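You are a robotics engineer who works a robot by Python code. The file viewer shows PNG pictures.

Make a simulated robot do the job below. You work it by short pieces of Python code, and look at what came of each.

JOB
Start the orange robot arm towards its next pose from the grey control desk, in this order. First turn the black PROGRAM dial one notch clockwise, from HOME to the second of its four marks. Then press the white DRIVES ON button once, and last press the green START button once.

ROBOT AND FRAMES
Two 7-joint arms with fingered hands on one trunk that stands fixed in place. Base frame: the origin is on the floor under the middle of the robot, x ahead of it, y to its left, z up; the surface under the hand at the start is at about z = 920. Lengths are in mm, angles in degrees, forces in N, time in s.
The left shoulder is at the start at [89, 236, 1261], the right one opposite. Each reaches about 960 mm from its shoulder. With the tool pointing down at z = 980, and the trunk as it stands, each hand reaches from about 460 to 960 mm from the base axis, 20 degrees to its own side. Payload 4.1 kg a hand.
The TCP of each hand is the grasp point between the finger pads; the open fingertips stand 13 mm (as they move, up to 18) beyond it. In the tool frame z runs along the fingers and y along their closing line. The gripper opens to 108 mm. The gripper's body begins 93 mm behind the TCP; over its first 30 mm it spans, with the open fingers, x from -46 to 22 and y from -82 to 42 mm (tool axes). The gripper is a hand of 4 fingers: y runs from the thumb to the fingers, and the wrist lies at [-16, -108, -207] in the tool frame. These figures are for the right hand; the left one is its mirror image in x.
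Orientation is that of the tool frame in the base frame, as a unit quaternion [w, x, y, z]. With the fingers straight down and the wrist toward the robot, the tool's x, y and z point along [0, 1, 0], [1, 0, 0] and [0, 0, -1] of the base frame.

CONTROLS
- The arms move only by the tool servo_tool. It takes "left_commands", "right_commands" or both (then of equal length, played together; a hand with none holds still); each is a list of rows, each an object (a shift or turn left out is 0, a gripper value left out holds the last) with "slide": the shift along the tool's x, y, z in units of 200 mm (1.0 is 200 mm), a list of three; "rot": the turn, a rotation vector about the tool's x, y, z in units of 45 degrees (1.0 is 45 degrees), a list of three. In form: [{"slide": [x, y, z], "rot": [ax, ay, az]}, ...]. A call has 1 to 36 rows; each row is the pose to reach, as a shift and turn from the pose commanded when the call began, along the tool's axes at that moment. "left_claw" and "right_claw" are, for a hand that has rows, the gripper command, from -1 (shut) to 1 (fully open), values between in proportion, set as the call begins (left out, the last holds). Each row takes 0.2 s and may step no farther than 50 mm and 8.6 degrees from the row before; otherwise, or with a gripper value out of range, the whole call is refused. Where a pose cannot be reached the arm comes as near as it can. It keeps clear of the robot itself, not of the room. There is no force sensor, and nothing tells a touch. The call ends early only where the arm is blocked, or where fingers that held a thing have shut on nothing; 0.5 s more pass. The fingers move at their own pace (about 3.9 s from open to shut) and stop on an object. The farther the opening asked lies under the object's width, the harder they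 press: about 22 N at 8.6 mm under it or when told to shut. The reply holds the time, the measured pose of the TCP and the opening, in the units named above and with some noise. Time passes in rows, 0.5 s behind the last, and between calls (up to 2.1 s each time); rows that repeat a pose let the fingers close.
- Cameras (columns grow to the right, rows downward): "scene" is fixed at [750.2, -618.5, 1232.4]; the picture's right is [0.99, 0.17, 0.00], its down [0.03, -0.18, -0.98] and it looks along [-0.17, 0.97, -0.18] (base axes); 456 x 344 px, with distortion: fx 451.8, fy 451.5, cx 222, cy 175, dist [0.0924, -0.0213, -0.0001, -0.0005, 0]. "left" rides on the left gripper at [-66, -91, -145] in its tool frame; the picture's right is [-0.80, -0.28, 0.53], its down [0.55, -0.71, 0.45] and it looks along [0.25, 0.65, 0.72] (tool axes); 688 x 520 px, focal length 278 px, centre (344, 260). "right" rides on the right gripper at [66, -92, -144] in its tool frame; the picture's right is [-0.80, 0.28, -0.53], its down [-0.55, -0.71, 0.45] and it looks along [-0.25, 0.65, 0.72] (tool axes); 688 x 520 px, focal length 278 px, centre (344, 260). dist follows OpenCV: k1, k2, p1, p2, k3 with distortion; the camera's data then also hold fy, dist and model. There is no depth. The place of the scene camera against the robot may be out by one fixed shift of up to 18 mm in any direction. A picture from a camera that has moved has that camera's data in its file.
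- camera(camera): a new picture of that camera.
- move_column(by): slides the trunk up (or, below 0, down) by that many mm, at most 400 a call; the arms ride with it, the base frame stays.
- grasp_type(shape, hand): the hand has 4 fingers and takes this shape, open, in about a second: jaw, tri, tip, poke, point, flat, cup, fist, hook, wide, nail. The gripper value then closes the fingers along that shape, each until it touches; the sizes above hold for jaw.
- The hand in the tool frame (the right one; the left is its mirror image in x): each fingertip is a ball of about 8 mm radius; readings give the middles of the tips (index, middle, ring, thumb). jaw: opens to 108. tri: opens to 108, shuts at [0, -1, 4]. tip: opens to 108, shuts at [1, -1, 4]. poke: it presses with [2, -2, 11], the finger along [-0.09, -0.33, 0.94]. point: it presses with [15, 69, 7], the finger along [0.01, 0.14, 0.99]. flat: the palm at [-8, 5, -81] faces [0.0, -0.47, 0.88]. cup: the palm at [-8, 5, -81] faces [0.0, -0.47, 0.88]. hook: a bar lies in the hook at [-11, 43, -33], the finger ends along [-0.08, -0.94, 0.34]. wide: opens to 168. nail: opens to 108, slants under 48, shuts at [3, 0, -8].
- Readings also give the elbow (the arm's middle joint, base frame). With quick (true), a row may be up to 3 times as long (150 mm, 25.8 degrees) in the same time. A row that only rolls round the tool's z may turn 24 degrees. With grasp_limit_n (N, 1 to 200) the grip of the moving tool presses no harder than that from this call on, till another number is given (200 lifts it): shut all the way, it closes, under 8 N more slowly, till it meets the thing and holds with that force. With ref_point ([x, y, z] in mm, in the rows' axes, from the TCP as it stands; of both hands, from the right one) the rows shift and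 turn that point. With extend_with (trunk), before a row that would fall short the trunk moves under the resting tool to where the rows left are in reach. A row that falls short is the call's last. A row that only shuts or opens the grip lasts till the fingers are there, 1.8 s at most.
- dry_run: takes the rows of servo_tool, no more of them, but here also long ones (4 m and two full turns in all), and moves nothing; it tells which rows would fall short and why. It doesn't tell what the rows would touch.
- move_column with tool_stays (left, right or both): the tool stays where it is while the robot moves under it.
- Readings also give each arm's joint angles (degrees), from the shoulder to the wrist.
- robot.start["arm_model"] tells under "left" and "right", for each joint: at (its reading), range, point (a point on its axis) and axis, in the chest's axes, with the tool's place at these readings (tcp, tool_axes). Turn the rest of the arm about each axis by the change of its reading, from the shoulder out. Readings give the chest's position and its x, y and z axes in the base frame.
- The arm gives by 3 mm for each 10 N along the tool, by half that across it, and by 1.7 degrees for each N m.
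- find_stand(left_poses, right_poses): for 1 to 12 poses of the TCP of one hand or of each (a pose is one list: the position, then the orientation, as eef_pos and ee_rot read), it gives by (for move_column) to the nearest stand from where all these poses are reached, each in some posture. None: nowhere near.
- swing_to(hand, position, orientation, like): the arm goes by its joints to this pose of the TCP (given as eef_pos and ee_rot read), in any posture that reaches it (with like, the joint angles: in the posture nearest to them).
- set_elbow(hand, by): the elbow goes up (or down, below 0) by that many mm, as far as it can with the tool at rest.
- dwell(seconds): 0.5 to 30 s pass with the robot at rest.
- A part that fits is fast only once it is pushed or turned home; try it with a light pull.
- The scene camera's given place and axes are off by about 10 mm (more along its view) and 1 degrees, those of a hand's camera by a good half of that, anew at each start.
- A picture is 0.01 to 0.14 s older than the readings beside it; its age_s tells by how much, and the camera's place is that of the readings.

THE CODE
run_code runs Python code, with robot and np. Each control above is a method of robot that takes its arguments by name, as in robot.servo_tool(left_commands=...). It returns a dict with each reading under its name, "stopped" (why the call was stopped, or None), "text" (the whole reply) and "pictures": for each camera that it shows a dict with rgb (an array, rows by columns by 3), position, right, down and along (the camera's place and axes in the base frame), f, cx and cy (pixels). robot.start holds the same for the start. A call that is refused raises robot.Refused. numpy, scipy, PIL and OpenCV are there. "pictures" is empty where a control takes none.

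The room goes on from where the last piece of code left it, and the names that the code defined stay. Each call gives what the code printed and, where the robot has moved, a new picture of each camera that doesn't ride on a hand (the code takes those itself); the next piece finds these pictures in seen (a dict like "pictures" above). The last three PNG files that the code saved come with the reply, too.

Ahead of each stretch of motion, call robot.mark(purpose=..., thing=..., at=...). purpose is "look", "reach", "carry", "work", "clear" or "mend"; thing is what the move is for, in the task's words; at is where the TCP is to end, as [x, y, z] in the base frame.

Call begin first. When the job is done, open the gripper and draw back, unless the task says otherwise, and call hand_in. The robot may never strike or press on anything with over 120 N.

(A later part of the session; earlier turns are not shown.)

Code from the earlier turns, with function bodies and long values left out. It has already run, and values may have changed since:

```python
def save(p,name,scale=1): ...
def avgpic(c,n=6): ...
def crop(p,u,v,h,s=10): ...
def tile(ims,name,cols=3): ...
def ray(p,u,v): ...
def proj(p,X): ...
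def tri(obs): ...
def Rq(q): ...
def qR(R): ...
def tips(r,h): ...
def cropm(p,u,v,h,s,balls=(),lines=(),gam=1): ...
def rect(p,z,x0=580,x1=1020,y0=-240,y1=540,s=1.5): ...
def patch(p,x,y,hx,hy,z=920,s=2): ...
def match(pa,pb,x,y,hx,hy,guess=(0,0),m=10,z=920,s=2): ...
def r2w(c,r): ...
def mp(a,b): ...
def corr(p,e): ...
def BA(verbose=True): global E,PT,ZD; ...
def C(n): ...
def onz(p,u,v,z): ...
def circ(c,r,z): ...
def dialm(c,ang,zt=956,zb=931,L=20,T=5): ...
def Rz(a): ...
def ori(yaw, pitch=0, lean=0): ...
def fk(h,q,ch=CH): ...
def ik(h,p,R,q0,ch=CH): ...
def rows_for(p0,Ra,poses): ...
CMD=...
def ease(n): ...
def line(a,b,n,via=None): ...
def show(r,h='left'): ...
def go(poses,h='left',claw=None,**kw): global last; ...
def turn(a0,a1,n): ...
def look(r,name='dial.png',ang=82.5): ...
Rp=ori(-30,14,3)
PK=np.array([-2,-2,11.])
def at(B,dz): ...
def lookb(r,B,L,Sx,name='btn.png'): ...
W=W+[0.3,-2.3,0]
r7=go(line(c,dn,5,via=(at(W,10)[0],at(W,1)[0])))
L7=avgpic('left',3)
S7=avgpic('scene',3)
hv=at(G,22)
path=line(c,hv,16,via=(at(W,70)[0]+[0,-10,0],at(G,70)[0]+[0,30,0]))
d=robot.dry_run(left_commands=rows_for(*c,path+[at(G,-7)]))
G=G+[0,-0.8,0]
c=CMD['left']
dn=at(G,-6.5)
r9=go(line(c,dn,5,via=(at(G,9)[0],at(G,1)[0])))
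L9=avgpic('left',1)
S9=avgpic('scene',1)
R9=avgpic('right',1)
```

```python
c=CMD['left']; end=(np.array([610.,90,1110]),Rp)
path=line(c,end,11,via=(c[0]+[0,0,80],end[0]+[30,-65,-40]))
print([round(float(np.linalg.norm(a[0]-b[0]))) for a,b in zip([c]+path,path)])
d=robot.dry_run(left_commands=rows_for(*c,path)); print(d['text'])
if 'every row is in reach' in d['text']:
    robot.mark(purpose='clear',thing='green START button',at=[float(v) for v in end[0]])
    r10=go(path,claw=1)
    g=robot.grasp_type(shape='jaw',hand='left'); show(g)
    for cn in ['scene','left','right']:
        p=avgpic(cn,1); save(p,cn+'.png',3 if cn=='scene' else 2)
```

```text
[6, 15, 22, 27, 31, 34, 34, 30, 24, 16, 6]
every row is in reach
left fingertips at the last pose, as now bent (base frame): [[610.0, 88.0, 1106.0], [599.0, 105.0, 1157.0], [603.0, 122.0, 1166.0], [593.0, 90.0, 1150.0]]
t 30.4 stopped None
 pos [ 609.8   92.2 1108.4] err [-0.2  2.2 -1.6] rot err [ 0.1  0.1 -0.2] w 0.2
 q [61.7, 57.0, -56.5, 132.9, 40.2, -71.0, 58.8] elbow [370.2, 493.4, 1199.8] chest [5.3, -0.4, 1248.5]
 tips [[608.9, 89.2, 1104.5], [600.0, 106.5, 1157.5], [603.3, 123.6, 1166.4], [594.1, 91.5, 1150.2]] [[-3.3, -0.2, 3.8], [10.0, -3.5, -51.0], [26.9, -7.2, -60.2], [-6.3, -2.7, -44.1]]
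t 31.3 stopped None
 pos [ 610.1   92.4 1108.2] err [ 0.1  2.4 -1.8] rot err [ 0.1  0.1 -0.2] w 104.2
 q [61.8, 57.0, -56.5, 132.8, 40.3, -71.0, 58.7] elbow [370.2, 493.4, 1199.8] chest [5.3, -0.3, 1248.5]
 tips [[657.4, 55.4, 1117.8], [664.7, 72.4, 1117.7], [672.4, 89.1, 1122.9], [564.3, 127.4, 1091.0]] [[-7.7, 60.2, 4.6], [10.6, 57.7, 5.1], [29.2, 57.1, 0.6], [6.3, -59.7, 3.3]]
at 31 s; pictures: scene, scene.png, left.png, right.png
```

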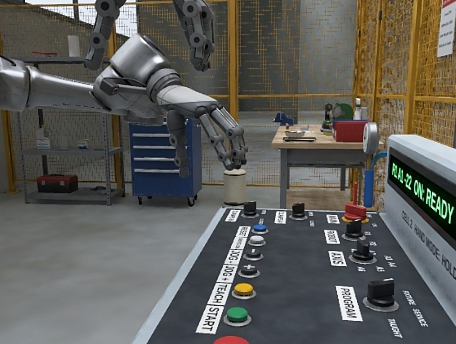

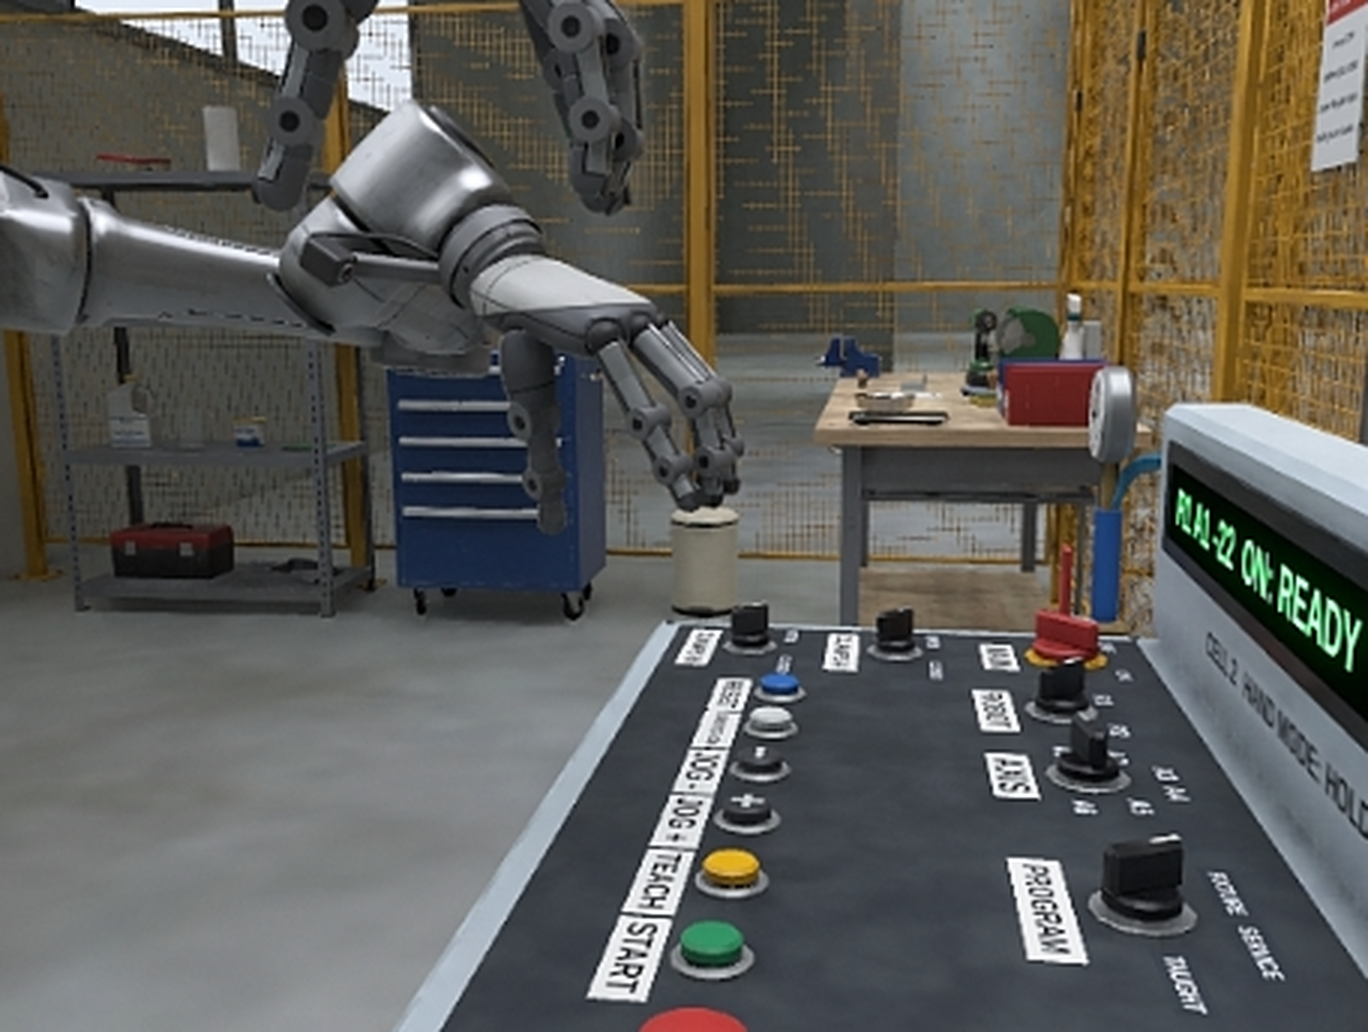

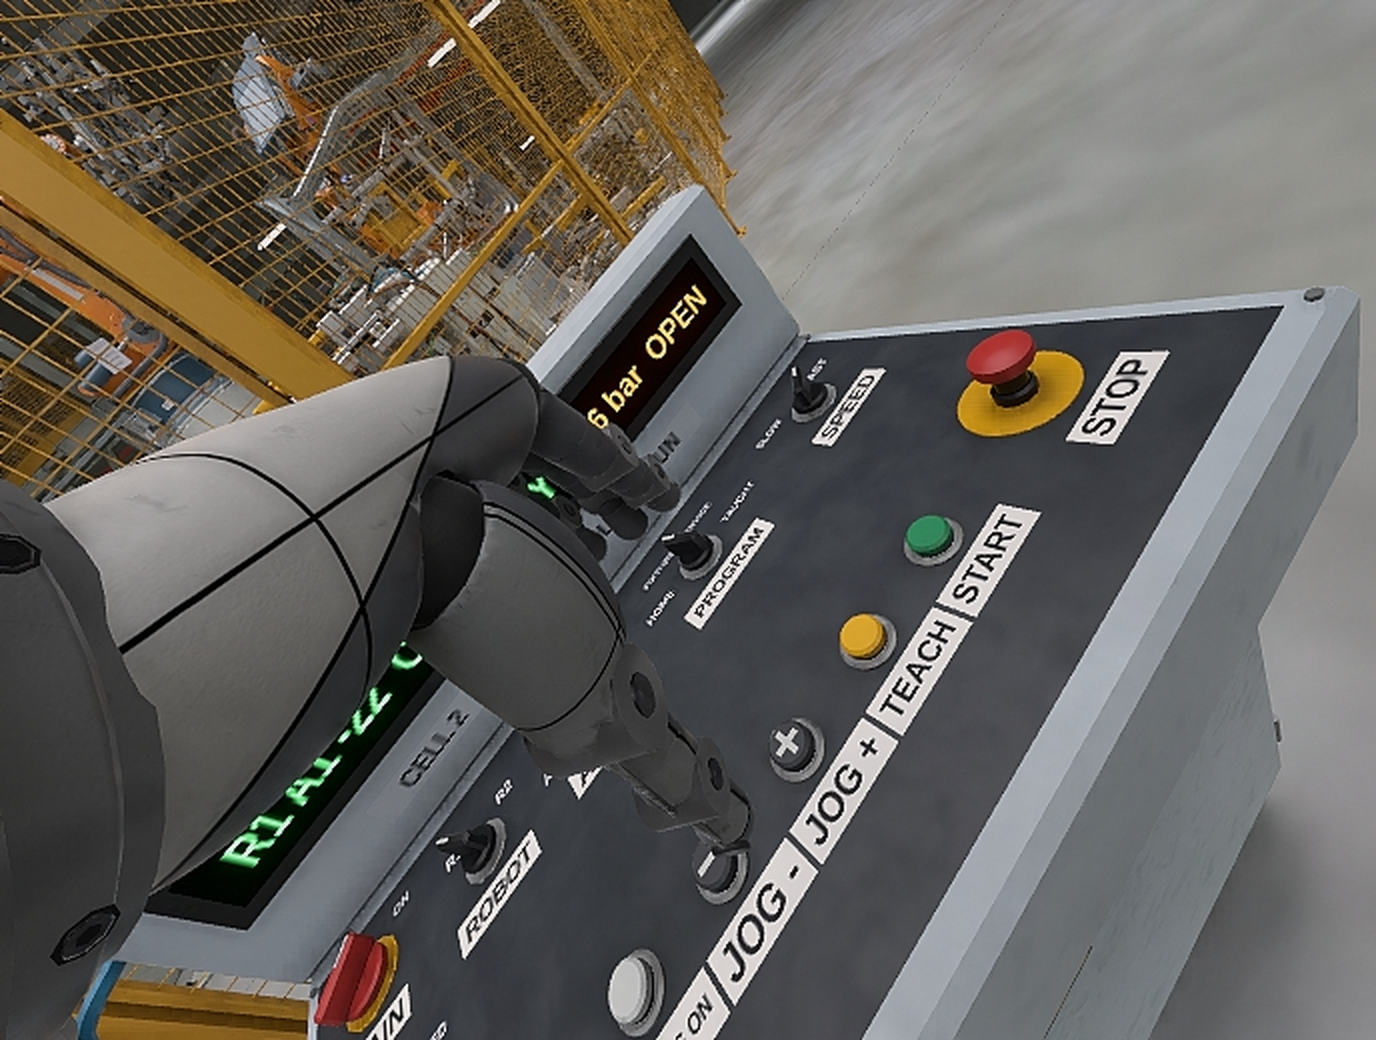

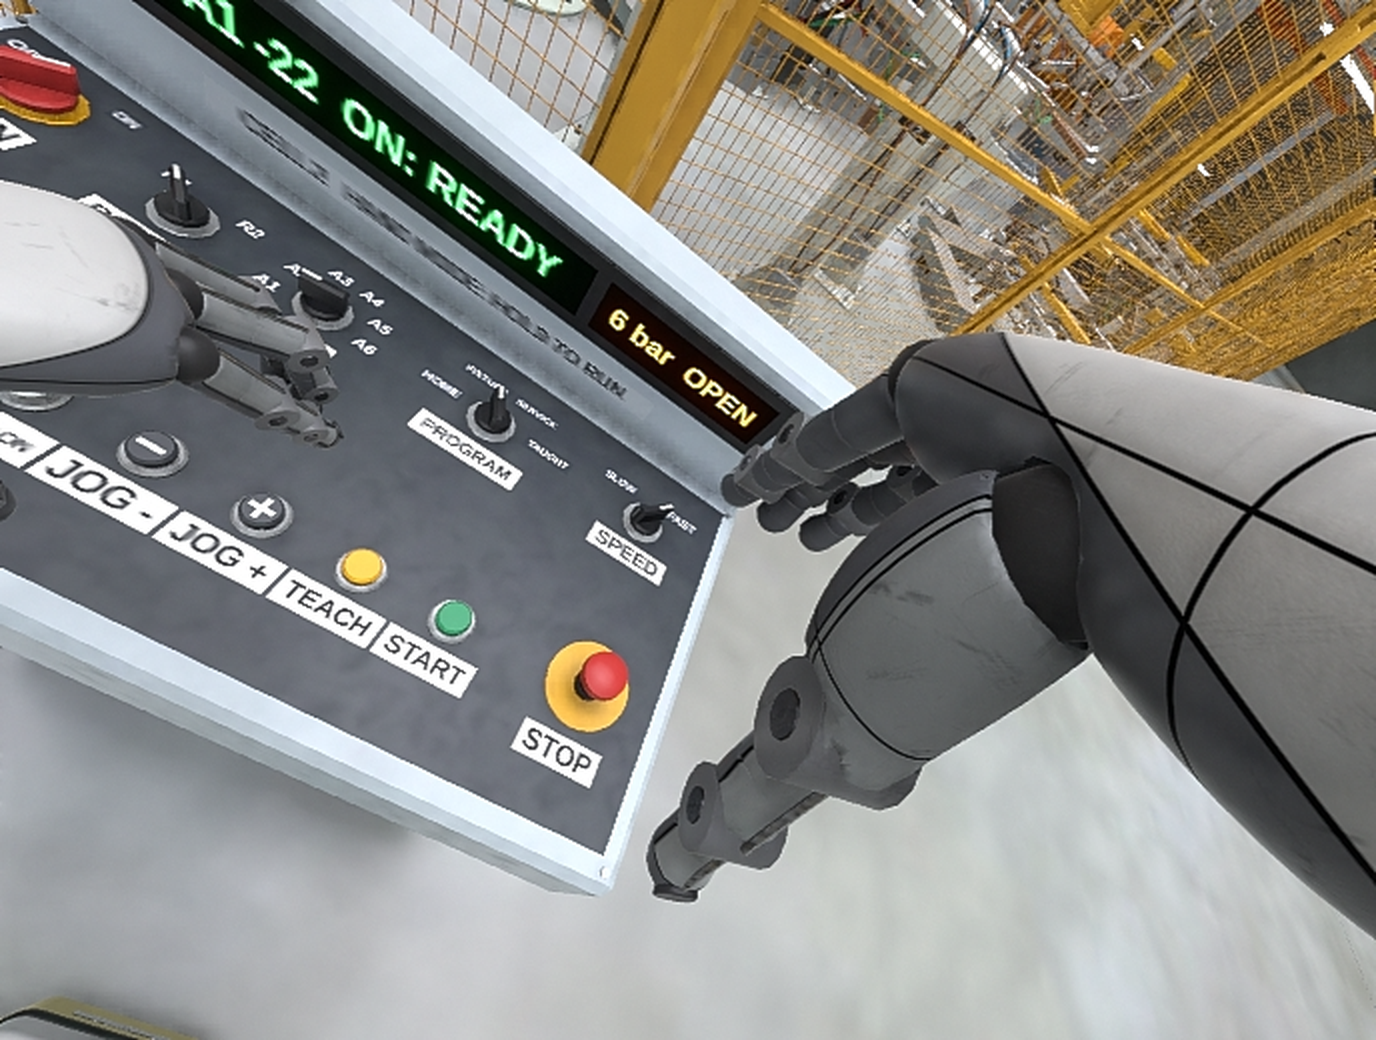

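Request:
hand_in()

```text
Handed in.
```

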